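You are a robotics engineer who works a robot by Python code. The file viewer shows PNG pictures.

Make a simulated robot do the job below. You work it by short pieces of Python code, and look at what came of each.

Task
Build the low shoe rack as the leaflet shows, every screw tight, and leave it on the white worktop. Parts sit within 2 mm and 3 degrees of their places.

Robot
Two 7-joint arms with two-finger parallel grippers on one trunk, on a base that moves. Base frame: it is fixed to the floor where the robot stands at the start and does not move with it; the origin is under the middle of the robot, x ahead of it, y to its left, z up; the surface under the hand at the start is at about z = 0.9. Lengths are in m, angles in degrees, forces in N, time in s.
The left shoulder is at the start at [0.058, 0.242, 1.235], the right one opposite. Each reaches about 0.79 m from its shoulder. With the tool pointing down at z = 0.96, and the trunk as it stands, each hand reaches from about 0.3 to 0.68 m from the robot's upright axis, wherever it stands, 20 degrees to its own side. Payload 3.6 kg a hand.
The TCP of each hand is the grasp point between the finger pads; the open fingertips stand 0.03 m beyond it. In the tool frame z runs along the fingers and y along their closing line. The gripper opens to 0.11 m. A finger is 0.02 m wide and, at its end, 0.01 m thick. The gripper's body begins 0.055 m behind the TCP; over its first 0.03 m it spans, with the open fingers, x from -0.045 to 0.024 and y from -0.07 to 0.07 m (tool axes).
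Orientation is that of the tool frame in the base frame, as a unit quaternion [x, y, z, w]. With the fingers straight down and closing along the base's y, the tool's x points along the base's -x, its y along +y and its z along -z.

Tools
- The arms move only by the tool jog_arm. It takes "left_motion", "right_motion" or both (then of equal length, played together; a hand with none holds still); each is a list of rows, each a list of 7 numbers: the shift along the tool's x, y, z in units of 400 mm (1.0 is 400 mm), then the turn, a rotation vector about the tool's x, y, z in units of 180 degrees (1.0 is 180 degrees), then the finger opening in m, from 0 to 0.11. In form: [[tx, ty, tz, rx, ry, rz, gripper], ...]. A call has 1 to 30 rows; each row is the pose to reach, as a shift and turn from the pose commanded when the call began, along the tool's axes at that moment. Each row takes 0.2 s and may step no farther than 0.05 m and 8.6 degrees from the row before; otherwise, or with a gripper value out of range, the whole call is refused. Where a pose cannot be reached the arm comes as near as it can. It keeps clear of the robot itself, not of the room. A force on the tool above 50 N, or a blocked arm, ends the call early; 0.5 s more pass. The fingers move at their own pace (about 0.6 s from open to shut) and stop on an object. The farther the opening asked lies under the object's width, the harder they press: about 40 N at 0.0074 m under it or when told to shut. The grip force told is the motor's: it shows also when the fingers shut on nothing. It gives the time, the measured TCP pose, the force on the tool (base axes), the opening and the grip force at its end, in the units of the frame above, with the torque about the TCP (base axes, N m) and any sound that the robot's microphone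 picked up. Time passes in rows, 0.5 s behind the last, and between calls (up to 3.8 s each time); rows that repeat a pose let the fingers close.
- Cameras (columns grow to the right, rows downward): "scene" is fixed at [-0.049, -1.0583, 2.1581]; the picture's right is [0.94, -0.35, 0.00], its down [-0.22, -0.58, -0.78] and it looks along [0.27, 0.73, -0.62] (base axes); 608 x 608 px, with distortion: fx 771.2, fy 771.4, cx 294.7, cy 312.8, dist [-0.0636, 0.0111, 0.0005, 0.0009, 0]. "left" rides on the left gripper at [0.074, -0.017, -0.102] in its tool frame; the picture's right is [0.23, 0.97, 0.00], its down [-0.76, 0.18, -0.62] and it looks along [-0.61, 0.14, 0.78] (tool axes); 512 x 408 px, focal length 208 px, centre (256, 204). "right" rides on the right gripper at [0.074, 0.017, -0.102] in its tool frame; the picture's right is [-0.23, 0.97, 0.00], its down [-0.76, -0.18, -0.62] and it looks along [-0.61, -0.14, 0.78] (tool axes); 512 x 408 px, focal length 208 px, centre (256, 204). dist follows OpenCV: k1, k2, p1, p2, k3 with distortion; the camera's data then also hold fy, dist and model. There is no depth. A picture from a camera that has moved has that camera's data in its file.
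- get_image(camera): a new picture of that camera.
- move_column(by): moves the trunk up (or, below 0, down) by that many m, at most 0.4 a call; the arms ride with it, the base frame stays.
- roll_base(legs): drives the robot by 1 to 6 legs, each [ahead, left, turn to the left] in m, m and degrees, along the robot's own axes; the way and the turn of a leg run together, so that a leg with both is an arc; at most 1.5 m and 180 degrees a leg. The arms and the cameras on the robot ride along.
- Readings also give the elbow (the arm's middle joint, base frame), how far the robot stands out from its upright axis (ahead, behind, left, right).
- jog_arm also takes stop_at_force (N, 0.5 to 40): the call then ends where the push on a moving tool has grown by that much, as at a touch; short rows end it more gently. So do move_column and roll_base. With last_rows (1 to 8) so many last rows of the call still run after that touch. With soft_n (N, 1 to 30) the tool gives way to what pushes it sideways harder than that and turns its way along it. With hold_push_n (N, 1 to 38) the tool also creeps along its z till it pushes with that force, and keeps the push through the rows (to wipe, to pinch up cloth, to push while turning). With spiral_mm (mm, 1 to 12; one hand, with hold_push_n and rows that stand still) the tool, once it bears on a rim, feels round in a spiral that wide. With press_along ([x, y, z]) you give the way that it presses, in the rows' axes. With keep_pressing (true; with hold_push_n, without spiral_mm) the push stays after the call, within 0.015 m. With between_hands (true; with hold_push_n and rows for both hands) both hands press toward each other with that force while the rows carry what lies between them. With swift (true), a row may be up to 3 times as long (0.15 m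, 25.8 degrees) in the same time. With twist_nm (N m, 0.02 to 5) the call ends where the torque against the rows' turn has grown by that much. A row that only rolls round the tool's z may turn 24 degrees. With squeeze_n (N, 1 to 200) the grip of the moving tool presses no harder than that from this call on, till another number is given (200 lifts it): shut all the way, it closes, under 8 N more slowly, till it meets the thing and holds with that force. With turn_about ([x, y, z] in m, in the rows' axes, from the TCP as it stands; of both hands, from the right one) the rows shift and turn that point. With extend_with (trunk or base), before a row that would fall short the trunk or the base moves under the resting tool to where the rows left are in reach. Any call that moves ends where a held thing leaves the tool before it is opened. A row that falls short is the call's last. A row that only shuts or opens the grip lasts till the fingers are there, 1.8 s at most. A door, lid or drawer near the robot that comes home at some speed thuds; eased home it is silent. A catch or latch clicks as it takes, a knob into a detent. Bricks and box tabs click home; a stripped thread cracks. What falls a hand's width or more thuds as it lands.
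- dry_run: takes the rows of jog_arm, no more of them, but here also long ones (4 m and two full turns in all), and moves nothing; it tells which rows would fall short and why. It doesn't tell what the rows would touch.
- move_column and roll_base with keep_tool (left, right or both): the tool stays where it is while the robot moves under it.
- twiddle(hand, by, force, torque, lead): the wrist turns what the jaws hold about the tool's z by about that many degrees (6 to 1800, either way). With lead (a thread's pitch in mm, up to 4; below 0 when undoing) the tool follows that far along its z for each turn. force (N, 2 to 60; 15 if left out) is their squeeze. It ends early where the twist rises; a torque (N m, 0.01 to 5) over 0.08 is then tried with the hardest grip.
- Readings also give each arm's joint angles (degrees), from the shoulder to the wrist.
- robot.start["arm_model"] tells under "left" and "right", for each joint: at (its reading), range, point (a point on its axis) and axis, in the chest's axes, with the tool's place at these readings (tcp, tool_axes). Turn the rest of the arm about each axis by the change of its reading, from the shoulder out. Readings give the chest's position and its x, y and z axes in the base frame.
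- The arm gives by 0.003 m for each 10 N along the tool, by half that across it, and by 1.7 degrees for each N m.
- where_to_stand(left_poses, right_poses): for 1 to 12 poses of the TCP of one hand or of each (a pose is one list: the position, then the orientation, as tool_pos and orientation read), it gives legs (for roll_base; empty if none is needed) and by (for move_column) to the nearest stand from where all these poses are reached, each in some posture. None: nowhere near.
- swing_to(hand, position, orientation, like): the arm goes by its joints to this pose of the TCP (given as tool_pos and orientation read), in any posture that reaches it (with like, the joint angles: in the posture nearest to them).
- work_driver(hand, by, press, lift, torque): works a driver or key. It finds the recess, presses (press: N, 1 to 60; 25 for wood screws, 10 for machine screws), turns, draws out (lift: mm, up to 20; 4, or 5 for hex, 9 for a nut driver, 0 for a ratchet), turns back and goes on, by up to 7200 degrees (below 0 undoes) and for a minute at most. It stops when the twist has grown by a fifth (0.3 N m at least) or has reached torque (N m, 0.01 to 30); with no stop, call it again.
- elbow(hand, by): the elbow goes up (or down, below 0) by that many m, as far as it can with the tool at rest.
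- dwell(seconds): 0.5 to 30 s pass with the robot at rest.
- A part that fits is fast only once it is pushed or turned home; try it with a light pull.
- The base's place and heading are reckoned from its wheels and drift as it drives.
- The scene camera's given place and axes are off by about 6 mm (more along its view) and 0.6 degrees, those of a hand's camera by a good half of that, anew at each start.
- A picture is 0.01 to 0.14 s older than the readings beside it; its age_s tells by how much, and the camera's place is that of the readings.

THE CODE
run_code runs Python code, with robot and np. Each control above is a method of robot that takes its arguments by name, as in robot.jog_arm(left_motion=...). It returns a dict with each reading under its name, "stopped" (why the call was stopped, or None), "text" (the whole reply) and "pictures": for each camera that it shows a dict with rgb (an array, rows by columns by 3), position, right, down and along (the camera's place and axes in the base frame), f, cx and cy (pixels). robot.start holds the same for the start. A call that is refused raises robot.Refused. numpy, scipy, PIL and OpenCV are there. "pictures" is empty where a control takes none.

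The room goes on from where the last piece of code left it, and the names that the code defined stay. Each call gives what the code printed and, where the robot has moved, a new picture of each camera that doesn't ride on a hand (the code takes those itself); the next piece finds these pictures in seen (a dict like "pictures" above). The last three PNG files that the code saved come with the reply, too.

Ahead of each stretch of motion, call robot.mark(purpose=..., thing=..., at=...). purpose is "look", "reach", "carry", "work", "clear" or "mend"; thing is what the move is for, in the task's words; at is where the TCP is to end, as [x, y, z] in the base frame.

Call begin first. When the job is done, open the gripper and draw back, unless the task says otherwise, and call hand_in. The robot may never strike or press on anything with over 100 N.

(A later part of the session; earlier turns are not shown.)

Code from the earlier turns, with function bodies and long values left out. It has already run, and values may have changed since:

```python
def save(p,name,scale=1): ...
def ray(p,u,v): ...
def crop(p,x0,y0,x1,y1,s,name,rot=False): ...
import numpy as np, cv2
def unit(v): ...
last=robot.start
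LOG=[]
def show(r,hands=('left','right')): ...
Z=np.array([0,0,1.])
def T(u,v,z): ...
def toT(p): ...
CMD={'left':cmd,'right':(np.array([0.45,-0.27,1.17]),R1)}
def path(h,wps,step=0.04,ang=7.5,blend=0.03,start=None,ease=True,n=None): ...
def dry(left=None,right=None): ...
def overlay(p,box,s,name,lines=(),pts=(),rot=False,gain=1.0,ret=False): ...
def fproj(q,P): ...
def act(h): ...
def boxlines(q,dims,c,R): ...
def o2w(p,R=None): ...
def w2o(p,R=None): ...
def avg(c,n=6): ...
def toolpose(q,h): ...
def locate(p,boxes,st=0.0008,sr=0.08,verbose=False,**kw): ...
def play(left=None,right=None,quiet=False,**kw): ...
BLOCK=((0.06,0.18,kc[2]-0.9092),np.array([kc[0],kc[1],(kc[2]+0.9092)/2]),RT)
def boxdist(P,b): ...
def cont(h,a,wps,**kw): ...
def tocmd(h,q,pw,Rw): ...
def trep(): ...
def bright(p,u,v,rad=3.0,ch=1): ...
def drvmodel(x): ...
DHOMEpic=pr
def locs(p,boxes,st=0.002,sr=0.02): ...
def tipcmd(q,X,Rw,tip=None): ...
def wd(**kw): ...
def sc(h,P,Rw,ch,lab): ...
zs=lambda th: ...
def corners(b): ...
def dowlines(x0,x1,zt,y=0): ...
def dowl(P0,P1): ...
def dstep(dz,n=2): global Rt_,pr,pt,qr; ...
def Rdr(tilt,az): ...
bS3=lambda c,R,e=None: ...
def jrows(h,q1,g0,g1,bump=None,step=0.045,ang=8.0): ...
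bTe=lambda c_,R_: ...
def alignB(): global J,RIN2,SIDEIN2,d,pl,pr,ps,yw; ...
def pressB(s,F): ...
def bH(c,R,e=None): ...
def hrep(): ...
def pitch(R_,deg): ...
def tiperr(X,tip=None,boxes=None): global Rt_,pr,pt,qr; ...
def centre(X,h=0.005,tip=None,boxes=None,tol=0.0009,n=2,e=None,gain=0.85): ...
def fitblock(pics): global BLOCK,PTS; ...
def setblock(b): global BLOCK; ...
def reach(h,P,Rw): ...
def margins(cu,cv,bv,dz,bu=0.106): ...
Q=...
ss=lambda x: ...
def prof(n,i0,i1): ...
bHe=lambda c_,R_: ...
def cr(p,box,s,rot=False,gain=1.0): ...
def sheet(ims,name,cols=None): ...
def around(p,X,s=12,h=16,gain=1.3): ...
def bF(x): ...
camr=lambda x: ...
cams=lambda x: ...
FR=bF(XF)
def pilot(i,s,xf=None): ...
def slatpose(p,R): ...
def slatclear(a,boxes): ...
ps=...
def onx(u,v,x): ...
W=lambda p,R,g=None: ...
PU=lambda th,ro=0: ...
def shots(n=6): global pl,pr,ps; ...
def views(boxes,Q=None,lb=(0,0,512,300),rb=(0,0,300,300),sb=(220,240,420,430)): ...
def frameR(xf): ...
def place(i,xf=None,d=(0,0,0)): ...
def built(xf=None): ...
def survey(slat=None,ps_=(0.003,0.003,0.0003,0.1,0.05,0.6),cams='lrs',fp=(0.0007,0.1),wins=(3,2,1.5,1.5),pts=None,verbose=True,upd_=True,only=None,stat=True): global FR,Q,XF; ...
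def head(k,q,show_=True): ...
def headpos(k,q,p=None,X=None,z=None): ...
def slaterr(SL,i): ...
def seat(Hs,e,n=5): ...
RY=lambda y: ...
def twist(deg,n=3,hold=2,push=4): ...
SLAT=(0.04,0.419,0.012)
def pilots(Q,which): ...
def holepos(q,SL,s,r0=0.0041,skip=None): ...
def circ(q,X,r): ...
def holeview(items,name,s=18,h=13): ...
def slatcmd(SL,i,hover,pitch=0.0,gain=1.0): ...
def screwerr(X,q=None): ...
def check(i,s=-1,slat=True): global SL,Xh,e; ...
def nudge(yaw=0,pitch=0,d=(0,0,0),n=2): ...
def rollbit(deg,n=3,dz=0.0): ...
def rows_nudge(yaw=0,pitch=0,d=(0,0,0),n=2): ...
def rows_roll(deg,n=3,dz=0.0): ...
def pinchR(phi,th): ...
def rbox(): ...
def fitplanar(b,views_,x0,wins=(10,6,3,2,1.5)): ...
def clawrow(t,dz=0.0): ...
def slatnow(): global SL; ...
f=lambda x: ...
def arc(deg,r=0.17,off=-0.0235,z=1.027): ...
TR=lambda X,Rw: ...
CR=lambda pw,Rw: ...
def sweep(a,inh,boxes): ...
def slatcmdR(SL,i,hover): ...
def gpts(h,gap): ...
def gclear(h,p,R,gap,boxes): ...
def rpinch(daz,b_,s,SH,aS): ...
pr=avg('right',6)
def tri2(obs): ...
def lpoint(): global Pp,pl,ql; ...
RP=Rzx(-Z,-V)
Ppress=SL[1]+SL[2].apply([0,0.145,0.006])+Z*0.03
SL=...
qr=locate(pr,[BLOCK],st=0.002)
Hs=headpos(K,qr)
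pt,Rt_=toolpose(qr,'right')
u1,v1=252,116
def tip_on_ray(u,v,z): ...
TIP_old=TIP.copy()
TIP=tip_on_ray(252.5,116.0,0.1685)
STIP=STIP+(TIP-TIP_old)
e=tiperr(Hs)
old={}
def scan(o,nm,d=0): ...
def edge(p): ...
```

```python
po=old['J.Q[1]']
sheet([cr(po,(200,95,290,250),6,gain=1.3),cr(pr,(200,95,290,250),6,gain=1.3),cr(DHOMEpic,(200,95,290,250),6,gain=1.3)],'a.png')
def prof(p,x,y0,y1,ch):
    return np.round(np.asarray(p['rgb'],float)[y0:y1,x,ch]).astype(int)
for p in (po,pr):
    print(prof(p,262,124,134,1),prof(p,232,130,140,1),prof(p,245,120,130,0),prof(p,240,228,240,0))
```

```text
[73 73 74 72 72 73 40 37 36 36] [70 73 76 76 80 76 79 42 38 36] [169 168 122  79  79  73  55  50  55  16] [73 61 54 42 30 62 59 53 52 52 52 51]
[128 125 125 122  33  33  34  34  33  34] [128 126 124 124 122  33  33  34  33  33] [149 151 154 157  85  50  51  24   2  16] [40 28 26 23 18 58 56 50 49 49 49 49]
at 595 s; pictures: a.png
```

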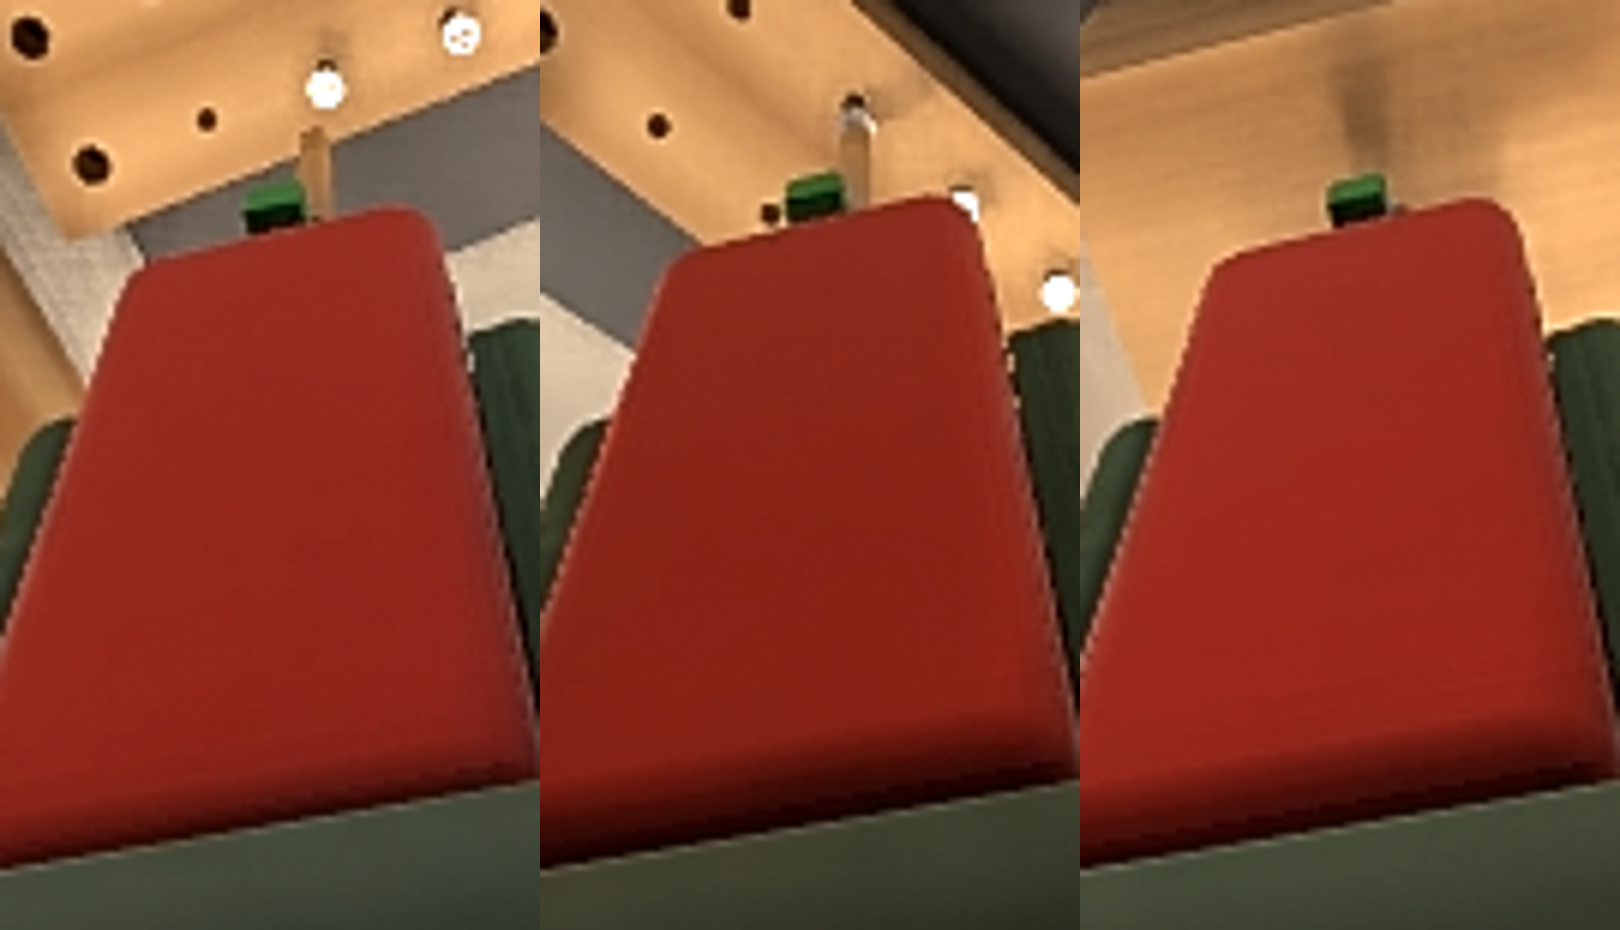

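```python
twist(35,n=5,push=5.5)
e=tiperr(Hs)
overlay(qr,(u1-20,v1-20,u1+20,v1+25),18,'a.png',pts=fproj(qr,np.array([Hs,pt+Rt_.apply(TIP)])),gain=1.1)
```

```text
CMD re-estimated
t 596.9 stopped: None
  right [ 0.5289 -0.0677  1.1189] [0.697 0.717 0.    0.   ] F [-1.2, 0.3, 1.9] M [0.05, 0.02, 0.0] gap 0.0418 40.0 q [133.4, 73.4, -125.9, 110.7, -113.6, 106.1, -84.3]
  | right joints allow a turn about the tool's z of: [260.0, -90.0]
right cmd [ 0.5291 -0.0683  1.1182] meas-cmd [-0.1766  0.5672  0.6759] [ 0.      0.     -0.2432]
  pose fix [1.2368 0.2453 1.2848] [ 0.0146 -0.0105 -0.0088]
tip - target [-0.03  0.06 -3.02]
at 598 s; pictures: scene, a.png
```

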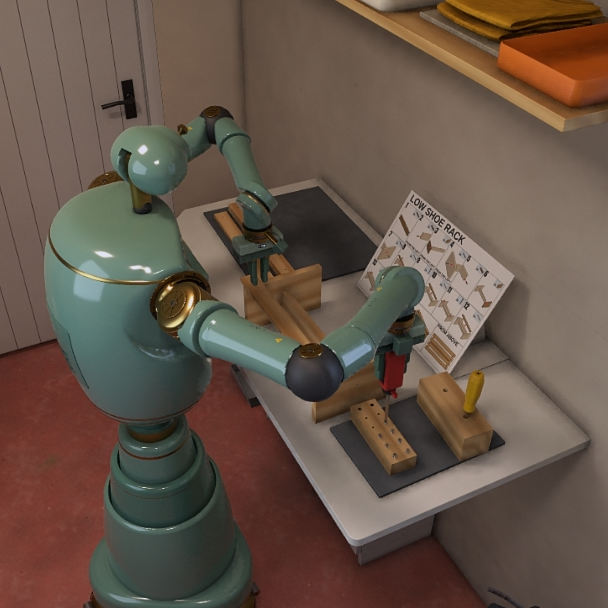

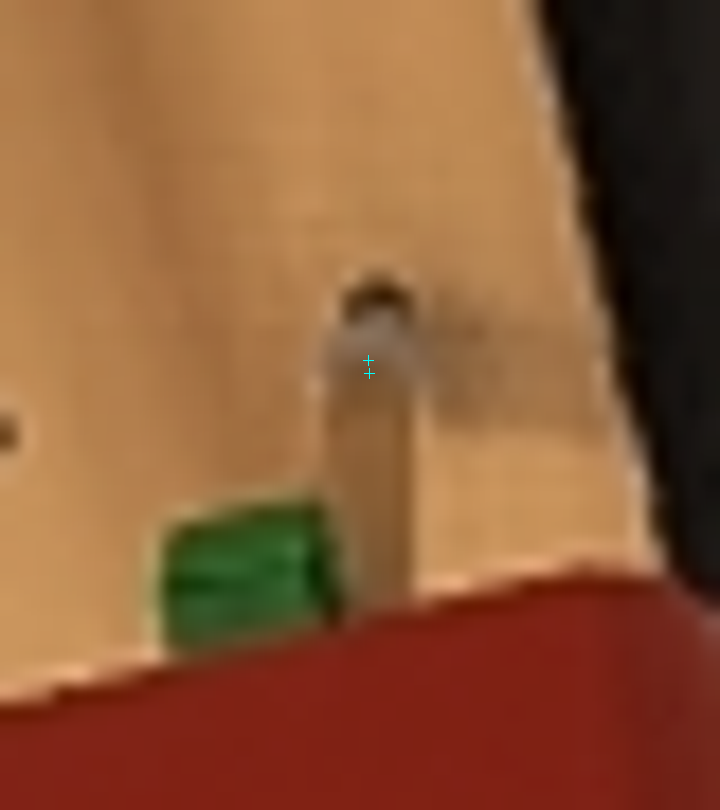

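```python
def carry_screw(X,yaw=35,hover=0.010,left=None,lift=0.042):
    p0,R0=CMD['right']; Rw=RY(yaw); pw=o2w(p0); tgt=X+Z*hover-Rw.apply(STIP)
    top=tgt+Z*0.018
    mid=pw*[1,1,0]+Z*(top[2]-0.02)+0.25*(tgt-pw)*[1,1,0]
    a=path('right',[(p0+Z*lift,R0,0.0)],step=0.016,ease=True)
    a=cont('right',a,[(w2o(mid),None,0.0),W(top-0.15*(tgt-pw)*[1,1,0],Rw,0.0),W(tgt,Rw,0.0)],step=0.03,blend=0.012)
    return a
Xh=SL[1]+SL[2].apply([0,-0.1805,0.006])
aR=carry_screw(Xh)
def ptpath(a):
    out=[]
    for p,R,g in a:
        pw,Rw_=o2w(p,R); P=pw+Rw_.apply(STIP); out.append((toT(P).round(3).tolist(),round(float(min(boxdist(P[None],b).min() for b in FR+[SL])),3)))
    return out
for o in ptpath(aR): print(o)
dry(right=aR)
```

```text
([0.512, -0.131, 0.929], 0.103)
([0.512, -0.131, 0.943], 0.103)
([0.512, -0.131, 0.957], 0.103)
([0.512, -0.131, 0.964], 0.103)
([0.508, -0.126, 0.978], 0.099)
([0.501, -0.117, 1.006], 0.09)
([0.494, -0.109, 1.033], 0.082)
([0.487, -0.1, 1.052], 0.071)
([0.478, -0.09, 1.055], 0.059)
([0.47, -0.08, 1.058], 0.047)
([0.462, -0.07, 1.061], 0.036)
([0.453, -0.06, 1.063], 0.028)
([0.445, -0.05, 1.066], 0.024)
([0.437, -0.04, 1.069], 0.027)
([0.426, -0.027, 1.061], 0.018)
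([0.419, -0.019, 1.053], 0.01)
every row is in reach
at 600 s; pictures: scene
```

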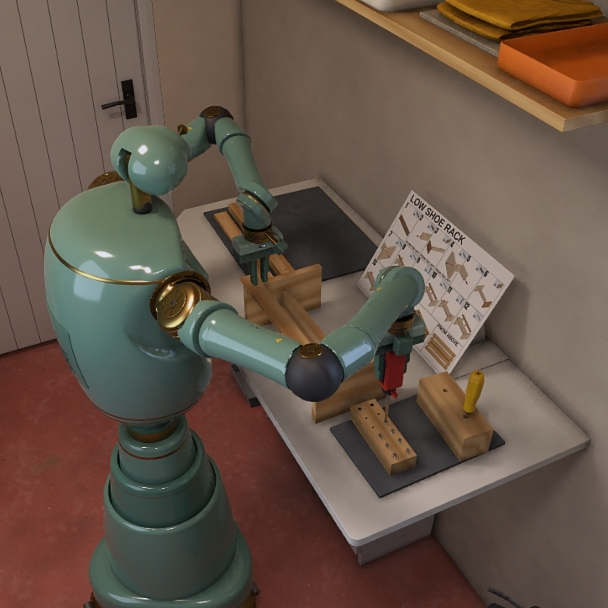

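```python
ptL,RtL=toolpose(Q[0],'left'); print(toT(ptL-Ppress)*1000)
pL,RL_=tocmd('left',Q[0],Ppress+Z*0.003,RP)
aL=path('left',[(pL,RL_,0.016)],step=0.008)
robot.mark(purpose='carry',thing='30 mm screw to slat 1',at=[float(x) for x in aR[-1][0]])
play(left=aL,right=aR)
robot.mark(purpose='work',thing='hold slat 1 down',at=[float(x) for x in pL-Z*0.003])
play(left=[(pL,RL_,0.016)]*7,hold_push_n=22,keep_pressing=True)
shots(8); check(0); save(pr,'b.png',2)
```

```text
[ 1.2838 -2.7551 23.4545]
t 603.6 stopped: None
  left [0.3828 0.3547 1.0747] [ 0.748 -0.664  0.001  0.002] F [0.4, -0.4, 0.9] M [-0.02, 0.01, 0.01] gap 0.0154 0.1 q [110.4, 19.6, -103.7, 124.2, -108.6, 89.1, -14.9]
  right [0.4267 0.0326 1.2507] [ 0.935  0.355 -0.001  0.001] F [0.2, 0.3, -3.7] M [-0.01, 0.0, -0.01] gap 0.0418 40.3 q [139.1, 66.8, -101.6, 126.5, -105.2, 129.4, -19.2]
  | left joints allow a turn about the tool's z of: [160.0, -220.0]
  | right joints allow a turn about the tool's z of: [210.0, -150.0]
left cmd [0.3837 0.3554 1.0742] meas-cmd [-0.9441 -0.6657  0.4627] [-0.0483  0.0463  0.0091]
right cmd [0.4253 0.0307 1.2495] meas-cmd [1.3816 1.9373 1.2422] [-0.1479  0.0661 -0.2825]
  CMD re-estimated
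t 605.2 stopped: None
  left [0.3833 0.3554 1.0726] [ 0.748 -0.664  0.001  0.   ] F [-1.2, 3.7, 24.0] M [0.18, 0.07, 0.0] gap 0.0153 0.1 q [110.1, 19.4, -104.0, 124.1, -109.1, 89.0, -14.7]
  | left joints allow a turn about the tool's z of: [160.0, -220.0]
left cmd [0.385  0.3539 1.0644] meas-cmd [-1.7267  1.4529  8.151 ] [ 0.1231 -0.1058  0.0093]
 frame [0.17 0.35] -0.047  slat [ 0.18  0.3  -0.26] [-0.03 -0.01 -0.05] sd [0.24 0.27 0.27]  pn [[-1.2, -0.7, 1.4], [1.4, -0.5, 1.2], [-0.9, -0.4, 1.7]]
 left hole [ 0.67 -0.73 -0.46]  right hole [-0.42 -0.72 -0.05]  rot [-0.07 -0.01 -0.17]
 screw point - hole [ 0.09  0.64 12.63] lean [-0.22 -0.01]
  pilot l 1 1 [179.78 189.61] off [ 0.55 -0.15  0.  ]
  pilot l 2 1 [106.86 176.69] off [-0.1  -0.09  0.  ]
  pilot r 1 -1 [268.78  61.58] off [ 0.49 -0.06  0.  ]
  pilot r 2 -1 [288.72   6.29] off [ 0.09 -0.02  0.  ]
at 605 s; pictures: scene, a.png, b.png
```

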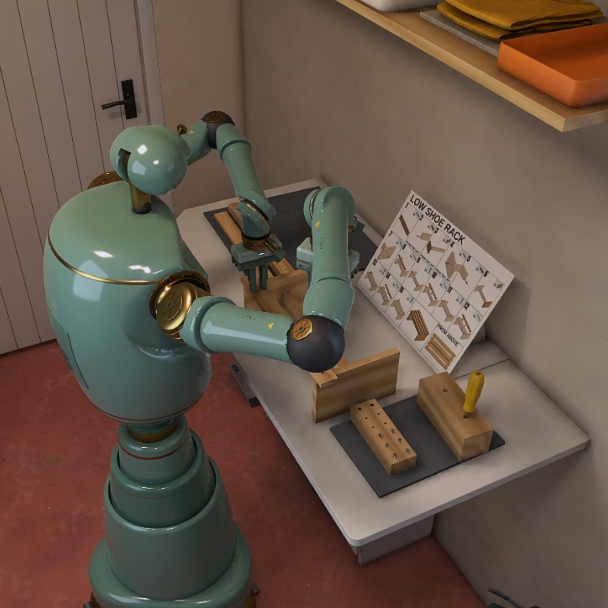

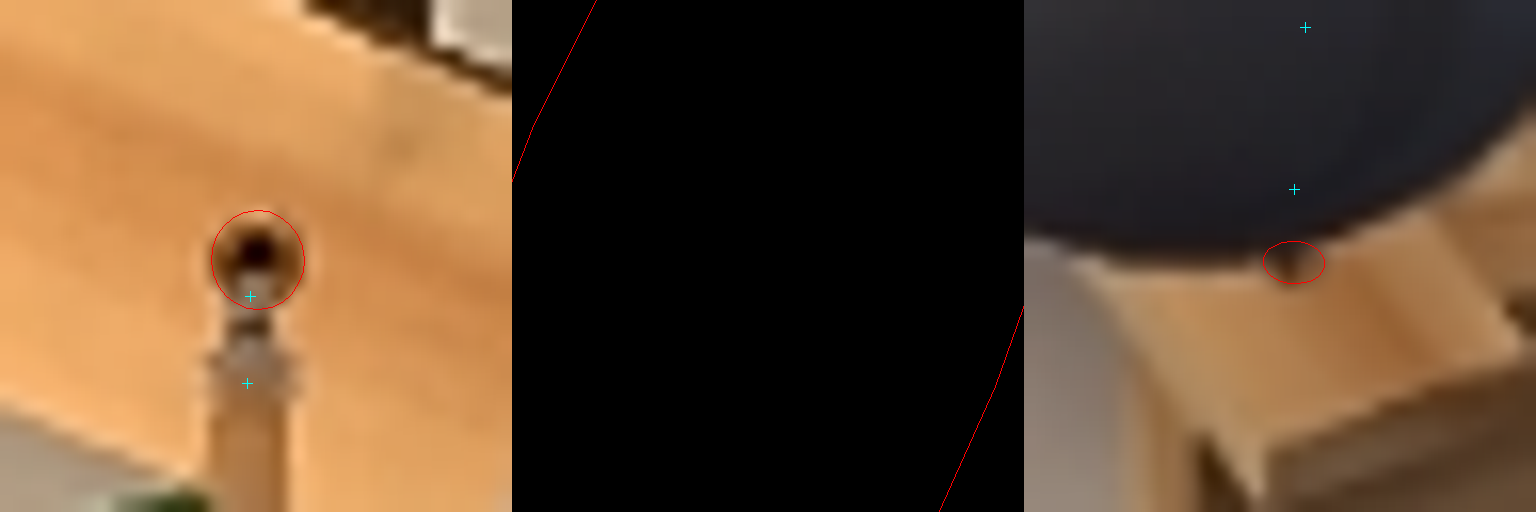

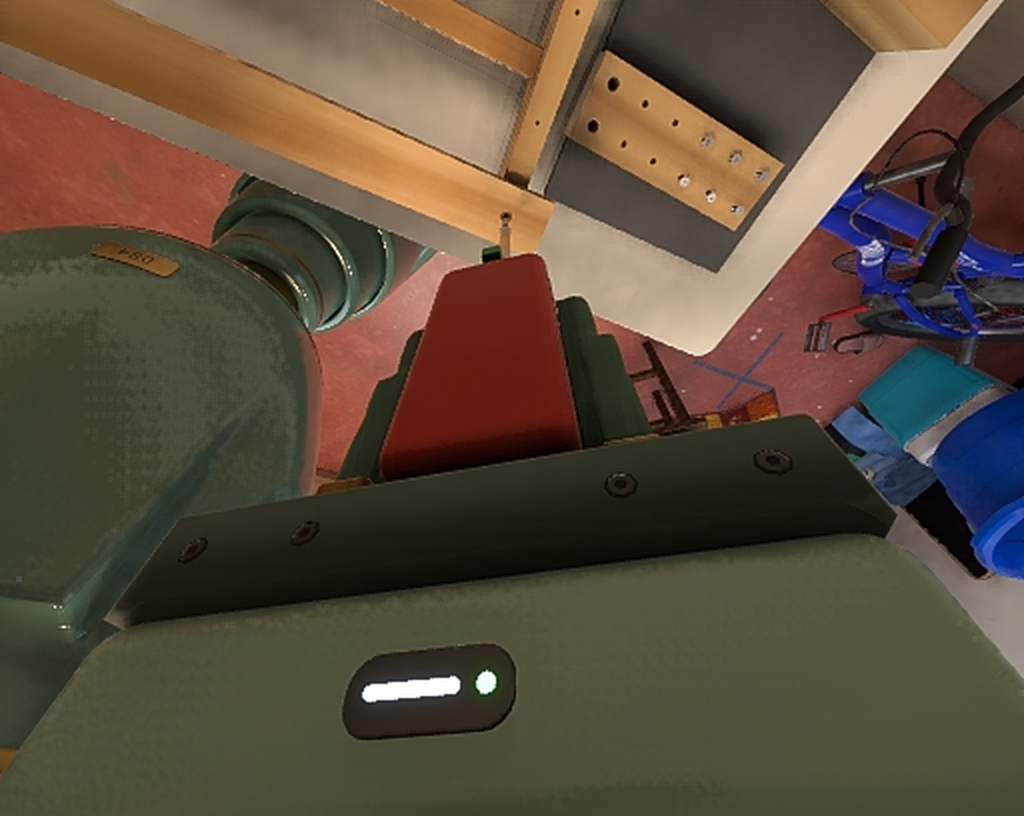

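```python
def rcheck(i,s=-1,tip=None,view=True):
    global pr,qr,pt,Rt_,e
    pr=avg('right',6); qr=locate(pr,[SL]+FR+[BLOCK],st=0.002); pt,Rt_=toolpose(qr,'right')
    X=SL[1]+SL[2].apply([0,s*0.1805,0.006]); P=pt+Rt_.apply(STIP); Pt=pt+Rt_.apply(TIP)
    Xp=pilot(i,s); print(' point-hole',np.round(toT(P-X)*1000,2),' point-pilot',np.round(toT(P-Xp)*1000,2),' bit-hole',np.round(toT(Pt-X)*1000,2),'lean',np.round(toT(Rt_.apply([0,0,1]))[:2]*57.3,2))
    if view: holeview([(qr,X,[P,Pt])],'a.png',s=18,h=20)
    aim=(X+Xp)/2; aim[2]=X[2]; e=(P if tip is None else Pt)-aim; return e
p0,R0=CMD['right']
robot.mark(purpose='carry',thing='30 mm screw into slat 1',at=[float(x) for x in p0-Z*0.025])
play(right=[(p0-Z*z,R0,0.0) for z in (0.005,0.009,0.0115)],quiet=True)
e=rcheck(0); show(last)
```

```text
pose fix [0.6858 0.0635 0.6665] [0.0233 0.0007 0.0913]
 point-hole [-0.48  0.18 -0.06]  point-pilot [-1.1  -0.53 11.89]  bit-hole [ 0.31  0.39 28.14] lean [-0.13 -0.03]
t 606.1 stopped: None
  left [0.3833 0.3554 1.0726] [ 0.748 -0.664  0.001  0.   ] F [-1.1, 2.4, 21.8] M [0.16, 0.05, 0.03] gap 0.0153 0.1 q [110.1, 19.4, -104.0, 124.1, -109.1, 89.0, -14.7]
  right [0.4237 0.0324 1.2367] [ 0.935  0.356 -0.001  0.001] F [-0.1, 0.2, -3.0] M [-0.02, 0.01, 0.0] gap 0.0418 39.8 q [137.5, 67.8, -101.7, 128.2, -105.6, 127.6, -17.8]
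  | right joints allow a turn about the tool's z of: [190.0, -150.0]
at 606 s; pictures: scene, a.png
```

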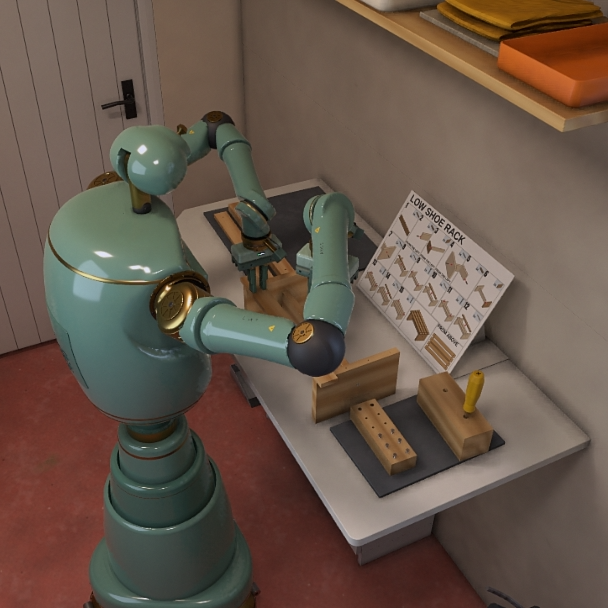

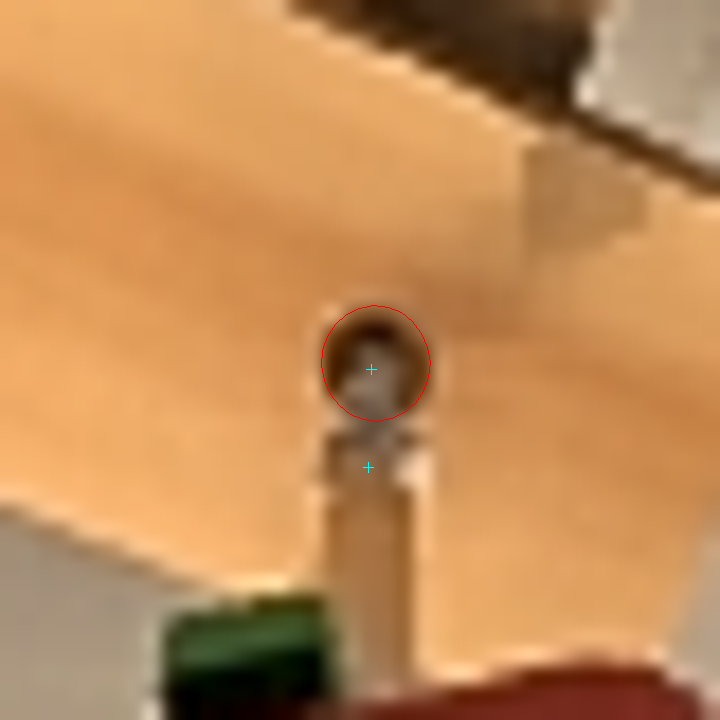

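```python
p0,R0=CMD['right']
play(right=[(p0+T(0.0003,0.0002,0)-Z*z,R0,0.0) for z in (0.003,0.006,0.009,0.012,0.014,0.016)],stop_at_force=3)
e=rcheck(0)
```

```text
CMD re-estimated
t 607.6 stopped: stopped in row 5 (right hand): the force on the tool changed by as much as was asked; the commanded pose now lies on the row's line, as far along as the tool got
  right [0.4233 0.0311 1.2274] [ 0.935  0.356 -0.001  0.001] F [1.0, 0.3, -3.6] M [-0.03, 0.0, -0.04] gap 0.0418 39.4 q [136.0, 68.5, -101.9, 129.2, -106.1, 126.1, -16.8]
  | right joints allow a turn about the tool's z of: [190.0, -150.0]
  | stopped in row 5 (right hand): the force on the tool changed by as much as was asked; the commanded pose now lies on the row's line, as far along as the tool got
right cmd [0.4236 0.0311 1.2293] meas-cmd [-0.2551  0.0103 -1.9189] [-0.1479  0.0661 -0.1754]
  pose fix [ 0.9943 -0.2275 -0.1199] [0.034  0.0086 0.0329]
 point-hole [ -0.28  -0.24 -10.53]  point-pilot [-0.89 -0.96  1.42]  bit-hole [ 0.51 -0.   17.67] lean [-0.12 -0.09]
at 608 s; pictures: scene, a.png
```

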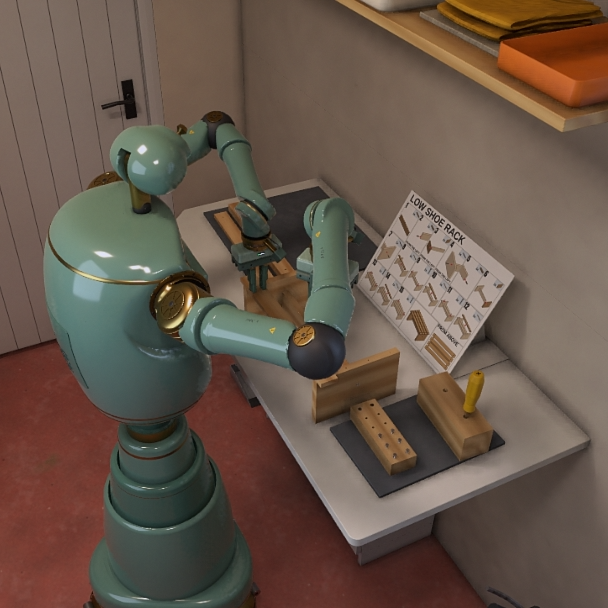

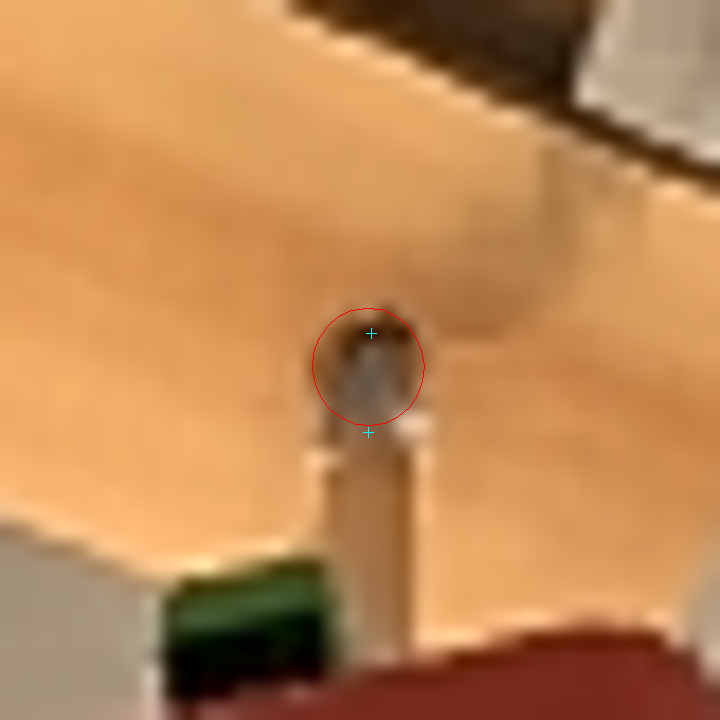

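```python
known=('time','left_','right_','trunk travel','robot x','stands out','chest','left joints','right joints')
for j,L in enumerate(LOG):
    ex=[l for l in L['text'].split('\n') if not l.startswith(known) and l.strip()]
    if any(('driver' in l or 'turned' in l or 'sound' in l or 'heard' in l) for l in ex):
        print(j,LOG[j-1].get('time'),'->',L.get('time'),LOG[j-1].get('right_tool_pos'),L.get('right_tool_pos'),L.get('right_wrist_force'),ex)
```

```text
59 149.1 -> 187.5 [0.4868, -0.0526, 1.1284] [0.4877, -0.0521, 1.1427] [-0.4, 0.5, -3.7] ['turned: 0.0']
63 192.7 -> 226.5 [0.476, 0.2391, 1.4749] [0.4754, 0.238, 1.4329] [-0.2, 1.7, -3.1] ['turned: 0.0', 'stopped: the bit climbs out: the screw is home, or wants a harder push']
100 312.2 -> 378.6 [0.5166, -0.058, 1.1268] [0.5058, -0.0815, 1.1486] [-0.9, 0.6, -3.8] ['turned: 0.0', 'stopped: nothing hangs on the bit']
109 388.8 -> 421.1 [0.4526, 0.2487, 1.4904] [0.4513, 0.2499, 1.4451] [-0.8, -0.7, -3.1] ['turned: 0.0', 'stopped: the driver has come to a stand: the screw is home, or wants a harder push']
136 475.5 -> 510.3 [0.4252, 0.0322, 1.2409] [0.4221, 0.0323, 1.2009] [-0.7, -0.4, -3.7] ['heard: click', 'turned: 0.0', 'stopped: the twist has grown']
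147 524.4 -> 525.9 [0.4217, 0.0347, 1.2031] [0.4217, 0.0346, 1.2042] [0.4, -0.7, -1.4] ['heard: click']
at 608 s; pictures: none, as the robot has not moved
```

```python
p0,R0=CMD['right']
robot.mark(purpose='work',thing='drive right screw of slat 1',at=[float(x) for x in p0-Z*0.019])
r=play(right=[(p0+T(0.0002,0.0004,0),R0,0.0)]*9,hold_push_n=22); show(r,['left'])
e=rcheck(0)
```

```text
CMD re-estimated
t 609.6 stopped: None
  right [0.4265 0.0331 1.2294] [ 0.935  0.355  0.008 -0.003] F [0.0, 1.8, 19.0] M [0.33, -0.18, -0.01] gap 0.0418 39.5 q [135.7, 68.9, -101.3, 129.2, -106.0, 125.3, -16.5]
  | right joints allow a turn about the tool's z of: [190.0, -150.0]
right cmd [0.4257 0.032  1.223 ] meas-cmd [0.8017 1.1291 6.4178] [ 0.6485 -0.7333 -0.2825]
t 609.6 stopped: None
  left [0.3833 0.3554 1.0726] [ 0.749 -0.663  0.001  0.001] F [0.6, 0.6, 21.8] M [0.18, 0.08, 0.08] gap 0.0153 0.0 q [110.1, 19.3, -104.0, 123.9, -109.1, 88.9, -14.6]
  | right joints allow a turn about the tool's z of: [190.0, -150.0]
  pose fix [1.1502 0.5508 1.6767] [ 0.0693 -0.0237  0.0973]
 point-hole [ 3.78  3.29 -9.47]  point-pilot [3.16 2.57 2.48]  bit-hole [ 4.11  3.21 18.74] lean [0.79 0.56]
at 611 s; pictures: scene, a.png
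```

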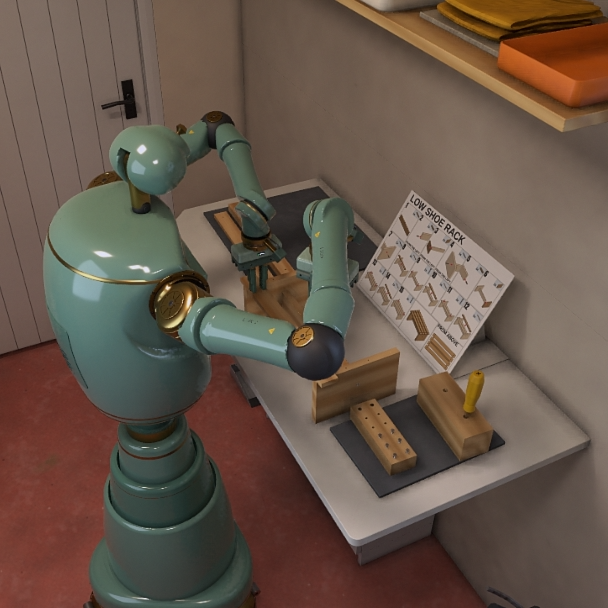

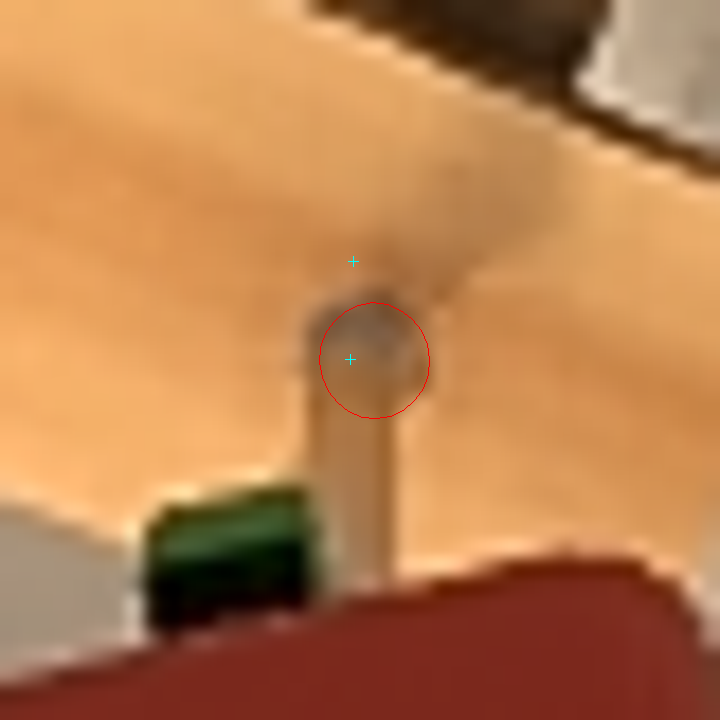

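```python
shots(10)
SL0=SL
SL=survey((SLAT,SL[1]*[1,1,0]+Z*place(0)[1][2],SL[2]),ps_=(0.003,0.003,0.0005,0.2,0.3,0.8),only=dict(r=list(range(len(FR)+2))),verbose=True,wins=(4,3,2,1.5)); slaterr(SL,0)
q=Q[1]; pt,Rt_=toolpose(q,'right')
overlay(q,(215,70,295,140),14,'a.png',lines=boxlines(q,*SL)+[circ(q,SL[1]+SL[2].apply([0,-0.1805,0.006]),0.0041)],pts=fproj(q,np.array([pt+Rt_.apply(TIP)])),gain=1.0)
crop(pr,236,92,272,128,28,'b.png'); crop(ps,300,345,360,400,16,'c.png')
```

```text
view 0 box 0 e3:4:+0.01 e5:25:-0.05 e7:19:+0.13
  view 0 box 1 e3:6:-0.16 e5:25:-0.36 e6:24:+0.76 e7:26:-0.07 e11:2:-0.35
  view 0 box 2 e0:27:-0.01 e8:16:+0.18 e10:33:+0.17 e11:41:-0.02
  view 1 box 0 e1:7:-0.02 e5:68:+0.03 e6:36:-0.04 e10:2:-1.19
  view 1 box 1 e1:11:+0.63 e6:15:+1.15
  view 1 box 3 e9:27:-0.20 e10:25:-0.00 e11:23:+0.08
  view 1 box 4 e1:15:+0.09 e2:15:-0.02 e3:15:+0.04 e5:45:+0.09 e7:45:-0.10 e9:9:+0.14 e11:9:-0.06
  view 2 box 0 e0:9:-0.05 e1:10:-0.21 e3:4:-0.20 e4:31:-0.09 e7:44:-0.23 e8:3:+1.16 e9:3:+0.04 e10:2:+0.03
  view 2 box 1 e3:6:-0.34 e6:17:+0.10 e7:17:+0.31 e11:1:-0.60
  view 2 box 2 e3:18:-0.05 e7:2:+0.70 e10:14:-0.05 e11:17:+0.06
  view 2 box 3 e0:32:+0.09 e1:31:-0.47 e3:20:-0.36 e6:4:+0.16 e7:2:-0.07 e8:34:+0.11 e10:40:-0.02 e11:33:-0.05
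  view 2 box 4 e0:13:+0.57 e1:15:+0.17 e3:15:-0.08 e4:44:-0.26 e5:41:+0.02 e7:45:-0.10 e8:9:-0.16 e9:9:+0.08 e10:9:+0.03
  view 2 box 5 e0:14:-0.57 e1:17:+0.27 e3:17:+0.10 e4:47:+0.20 e5:8:+0.03 e7:38:+0.27 e8:18:+0.34 e9:17:+0.91 e10:17:-0.00
 frame [-0.08 -0.13] -0.02  slat [ 0.11  0.05 -0.24] [-0.01 -0.03  0.06] sd [0.24 0.26 0.27]  pn [[-1.2, -0.8, 1.4], [0.4, 0.5, 1.6], [-0.9, -0.3, 1.6]]
 left hole [ 0.6  -0.58 -0.49]  right hole [ 0.04 -0.58  0.01]  rot [-0.08 -0.05 -0.09]
at 616 s; pictures: a.png, b.png, c.png
```

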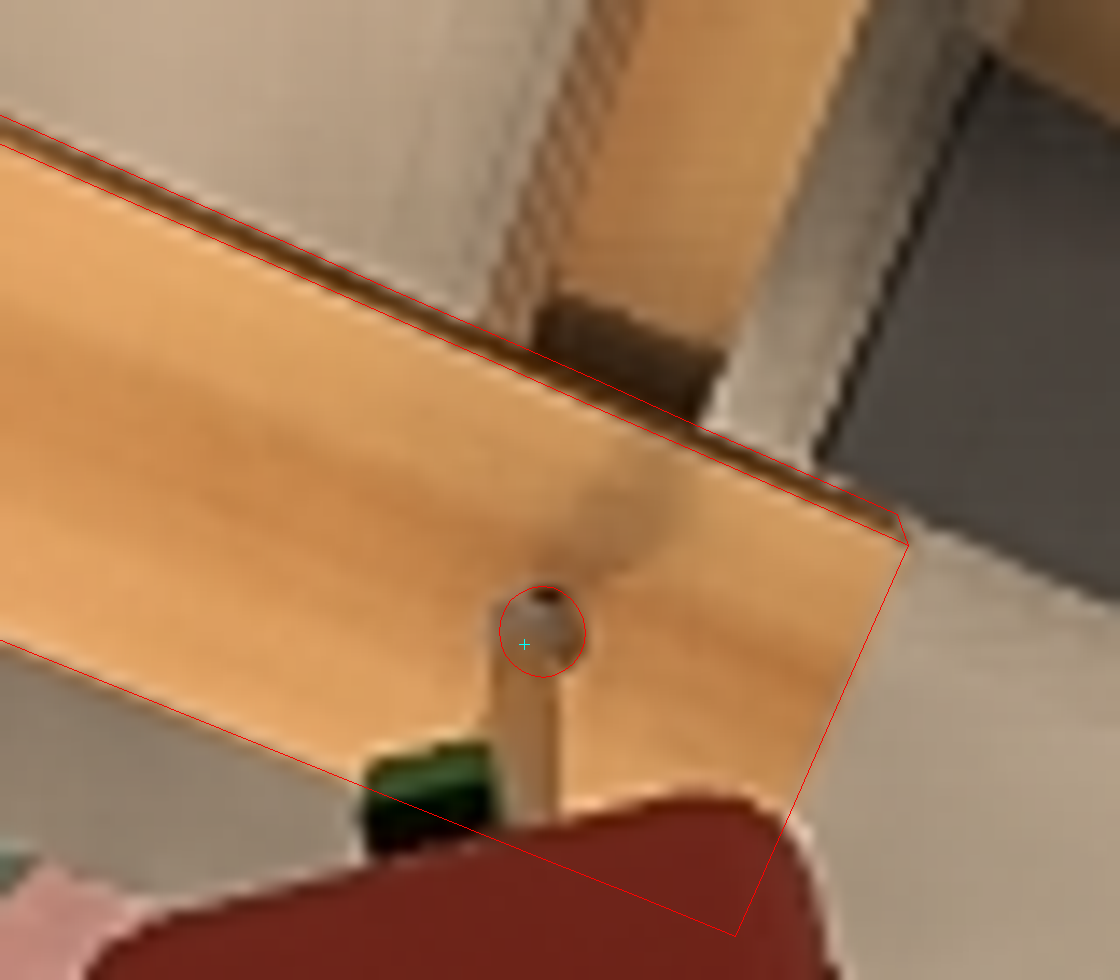

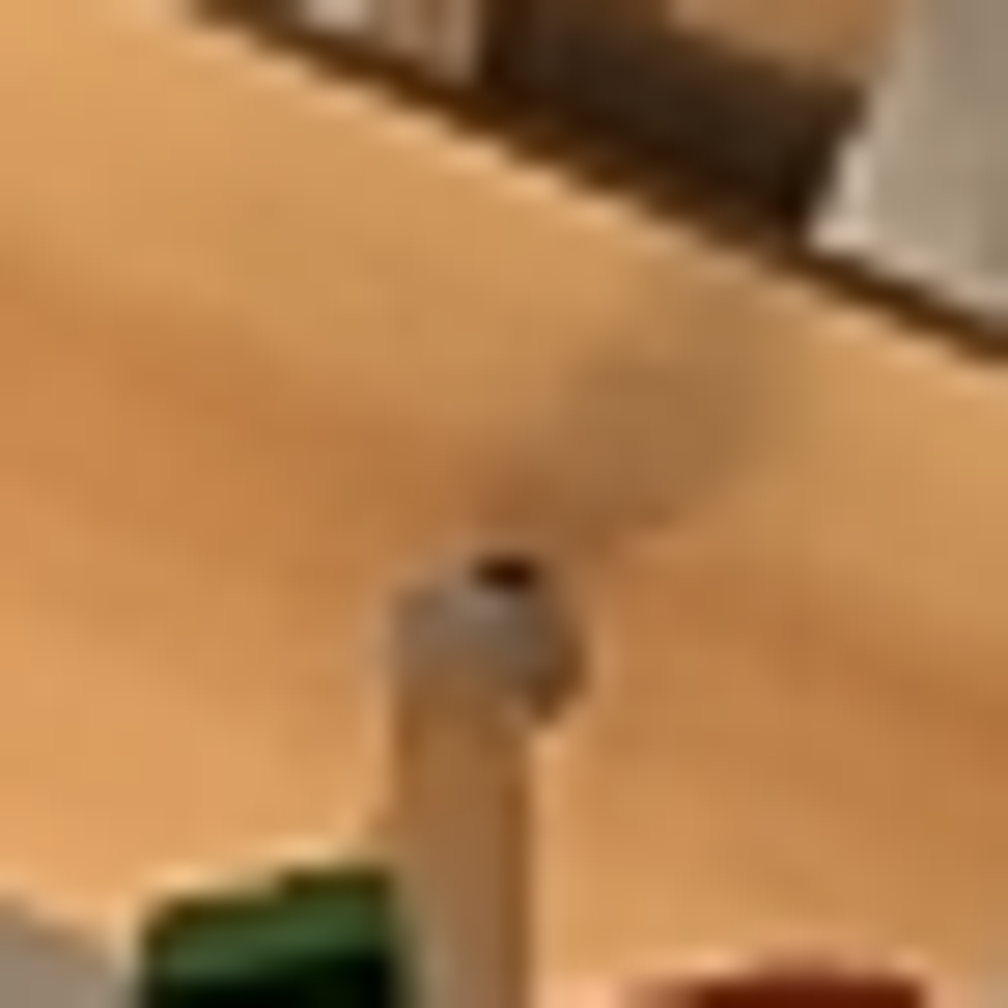

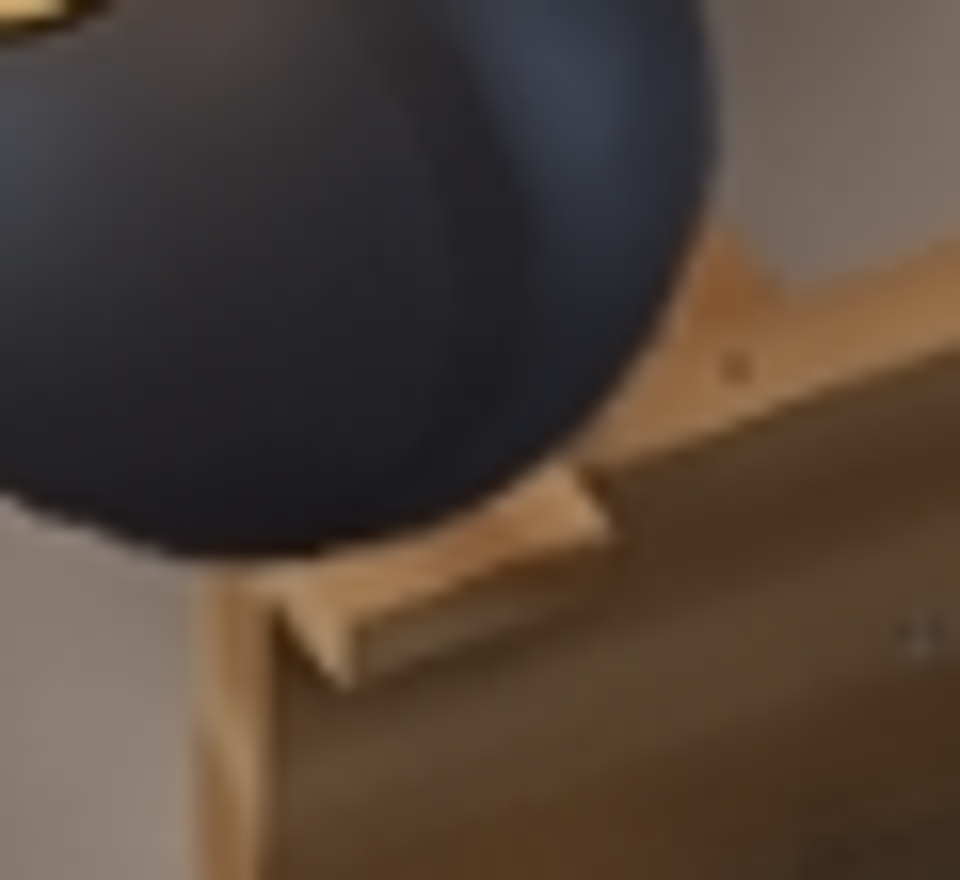

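```python
r=robot.get_image(camera='right'); print(r['text'])
e=rcheck(0)
print(act('right'))
```

```text
taken
  pose fix [0.2783 0.7362 1.3275] [-0.0437  0.0136  0.0166]
 point-hole [ 2.51  2.5  -9.95]  point-pilot [2.34 1.94 2.07]  bit-hole [ 2.93  2.46 18.26] lean [0.62 0.48]
(array([0.4258, 0.0326, 1.2286]), Rotation.from_matrix(array([[ 0.7479,  0.6638,  0.0063],
                            [ 0.6638, -0.7479,  0.006 ],
                            [ 0.0087, -0.0003, -1.    ]])))
at 620 s; pictures: a.png
```

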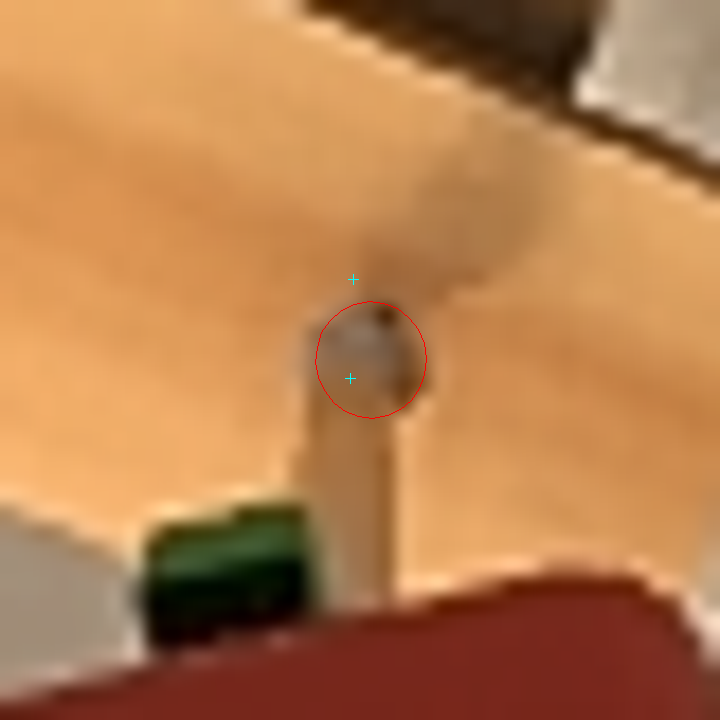

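```python
p0,R0=CMD['right']
robot.mark(purpose='mend',thing='right screw of slat 1',at=[float(x) for x in p0+Z*0.008])
r=play(right=[(p0+Z*z,R0,0.0) for z in (0.004,0.007,0.0085,0.0085)]); show(r,['left'])
e=rcheck(0)
crop(pr,236,92,272,128,28,'b.png')
```

```text
t 621.9 stopped: None
  right [0.4255 0.0318 1.2293] [ 0.935  0.355 -0.001  0.   ] F [-0.1, -0.2, -2.1] M [-0.01, 0.02, 0.01] gap 0.0418 39.9 q [135.8, 68.2, -101.6, 128.8, -106.3, 126.3, -17.0]
  | right joints allow a turn about the tool's z of: [190.0, -150.0]
right cmd [0.4257 0.032  1.2315] meas-cmd [-0.1983 -0.1709 -2.1822] [-0.0409  0.107  -0.2825]
t 621.9 stopped: None
  left [0.3829 0.3552 1.0726] [ 0.748 -0.664  0.001  0.   ] F [-0.7, 3.3, 21.0] M [0.19, 0.06, -0.03] gap 0.0155 0.5 q [110.1, 19.4, -104.0, 124.1, -109.1, 89.0, -14.6]
  | right joints allow a turn about the tool's z of: [190.0, -150.0]
  pose fix [ 0.4543 -0.848   0.4849] [-0.0454  0.0006 -0.0253]
 point-hole [ 1.08 -0.06 -9.35]  point-pilot [ 0.91 -0.63  2.66]  bit-hole [ 1.88  0.19 18.84] lean [-0.15 -0.1 ]
at 622 s; pictures: scene, a.png, b.png
```

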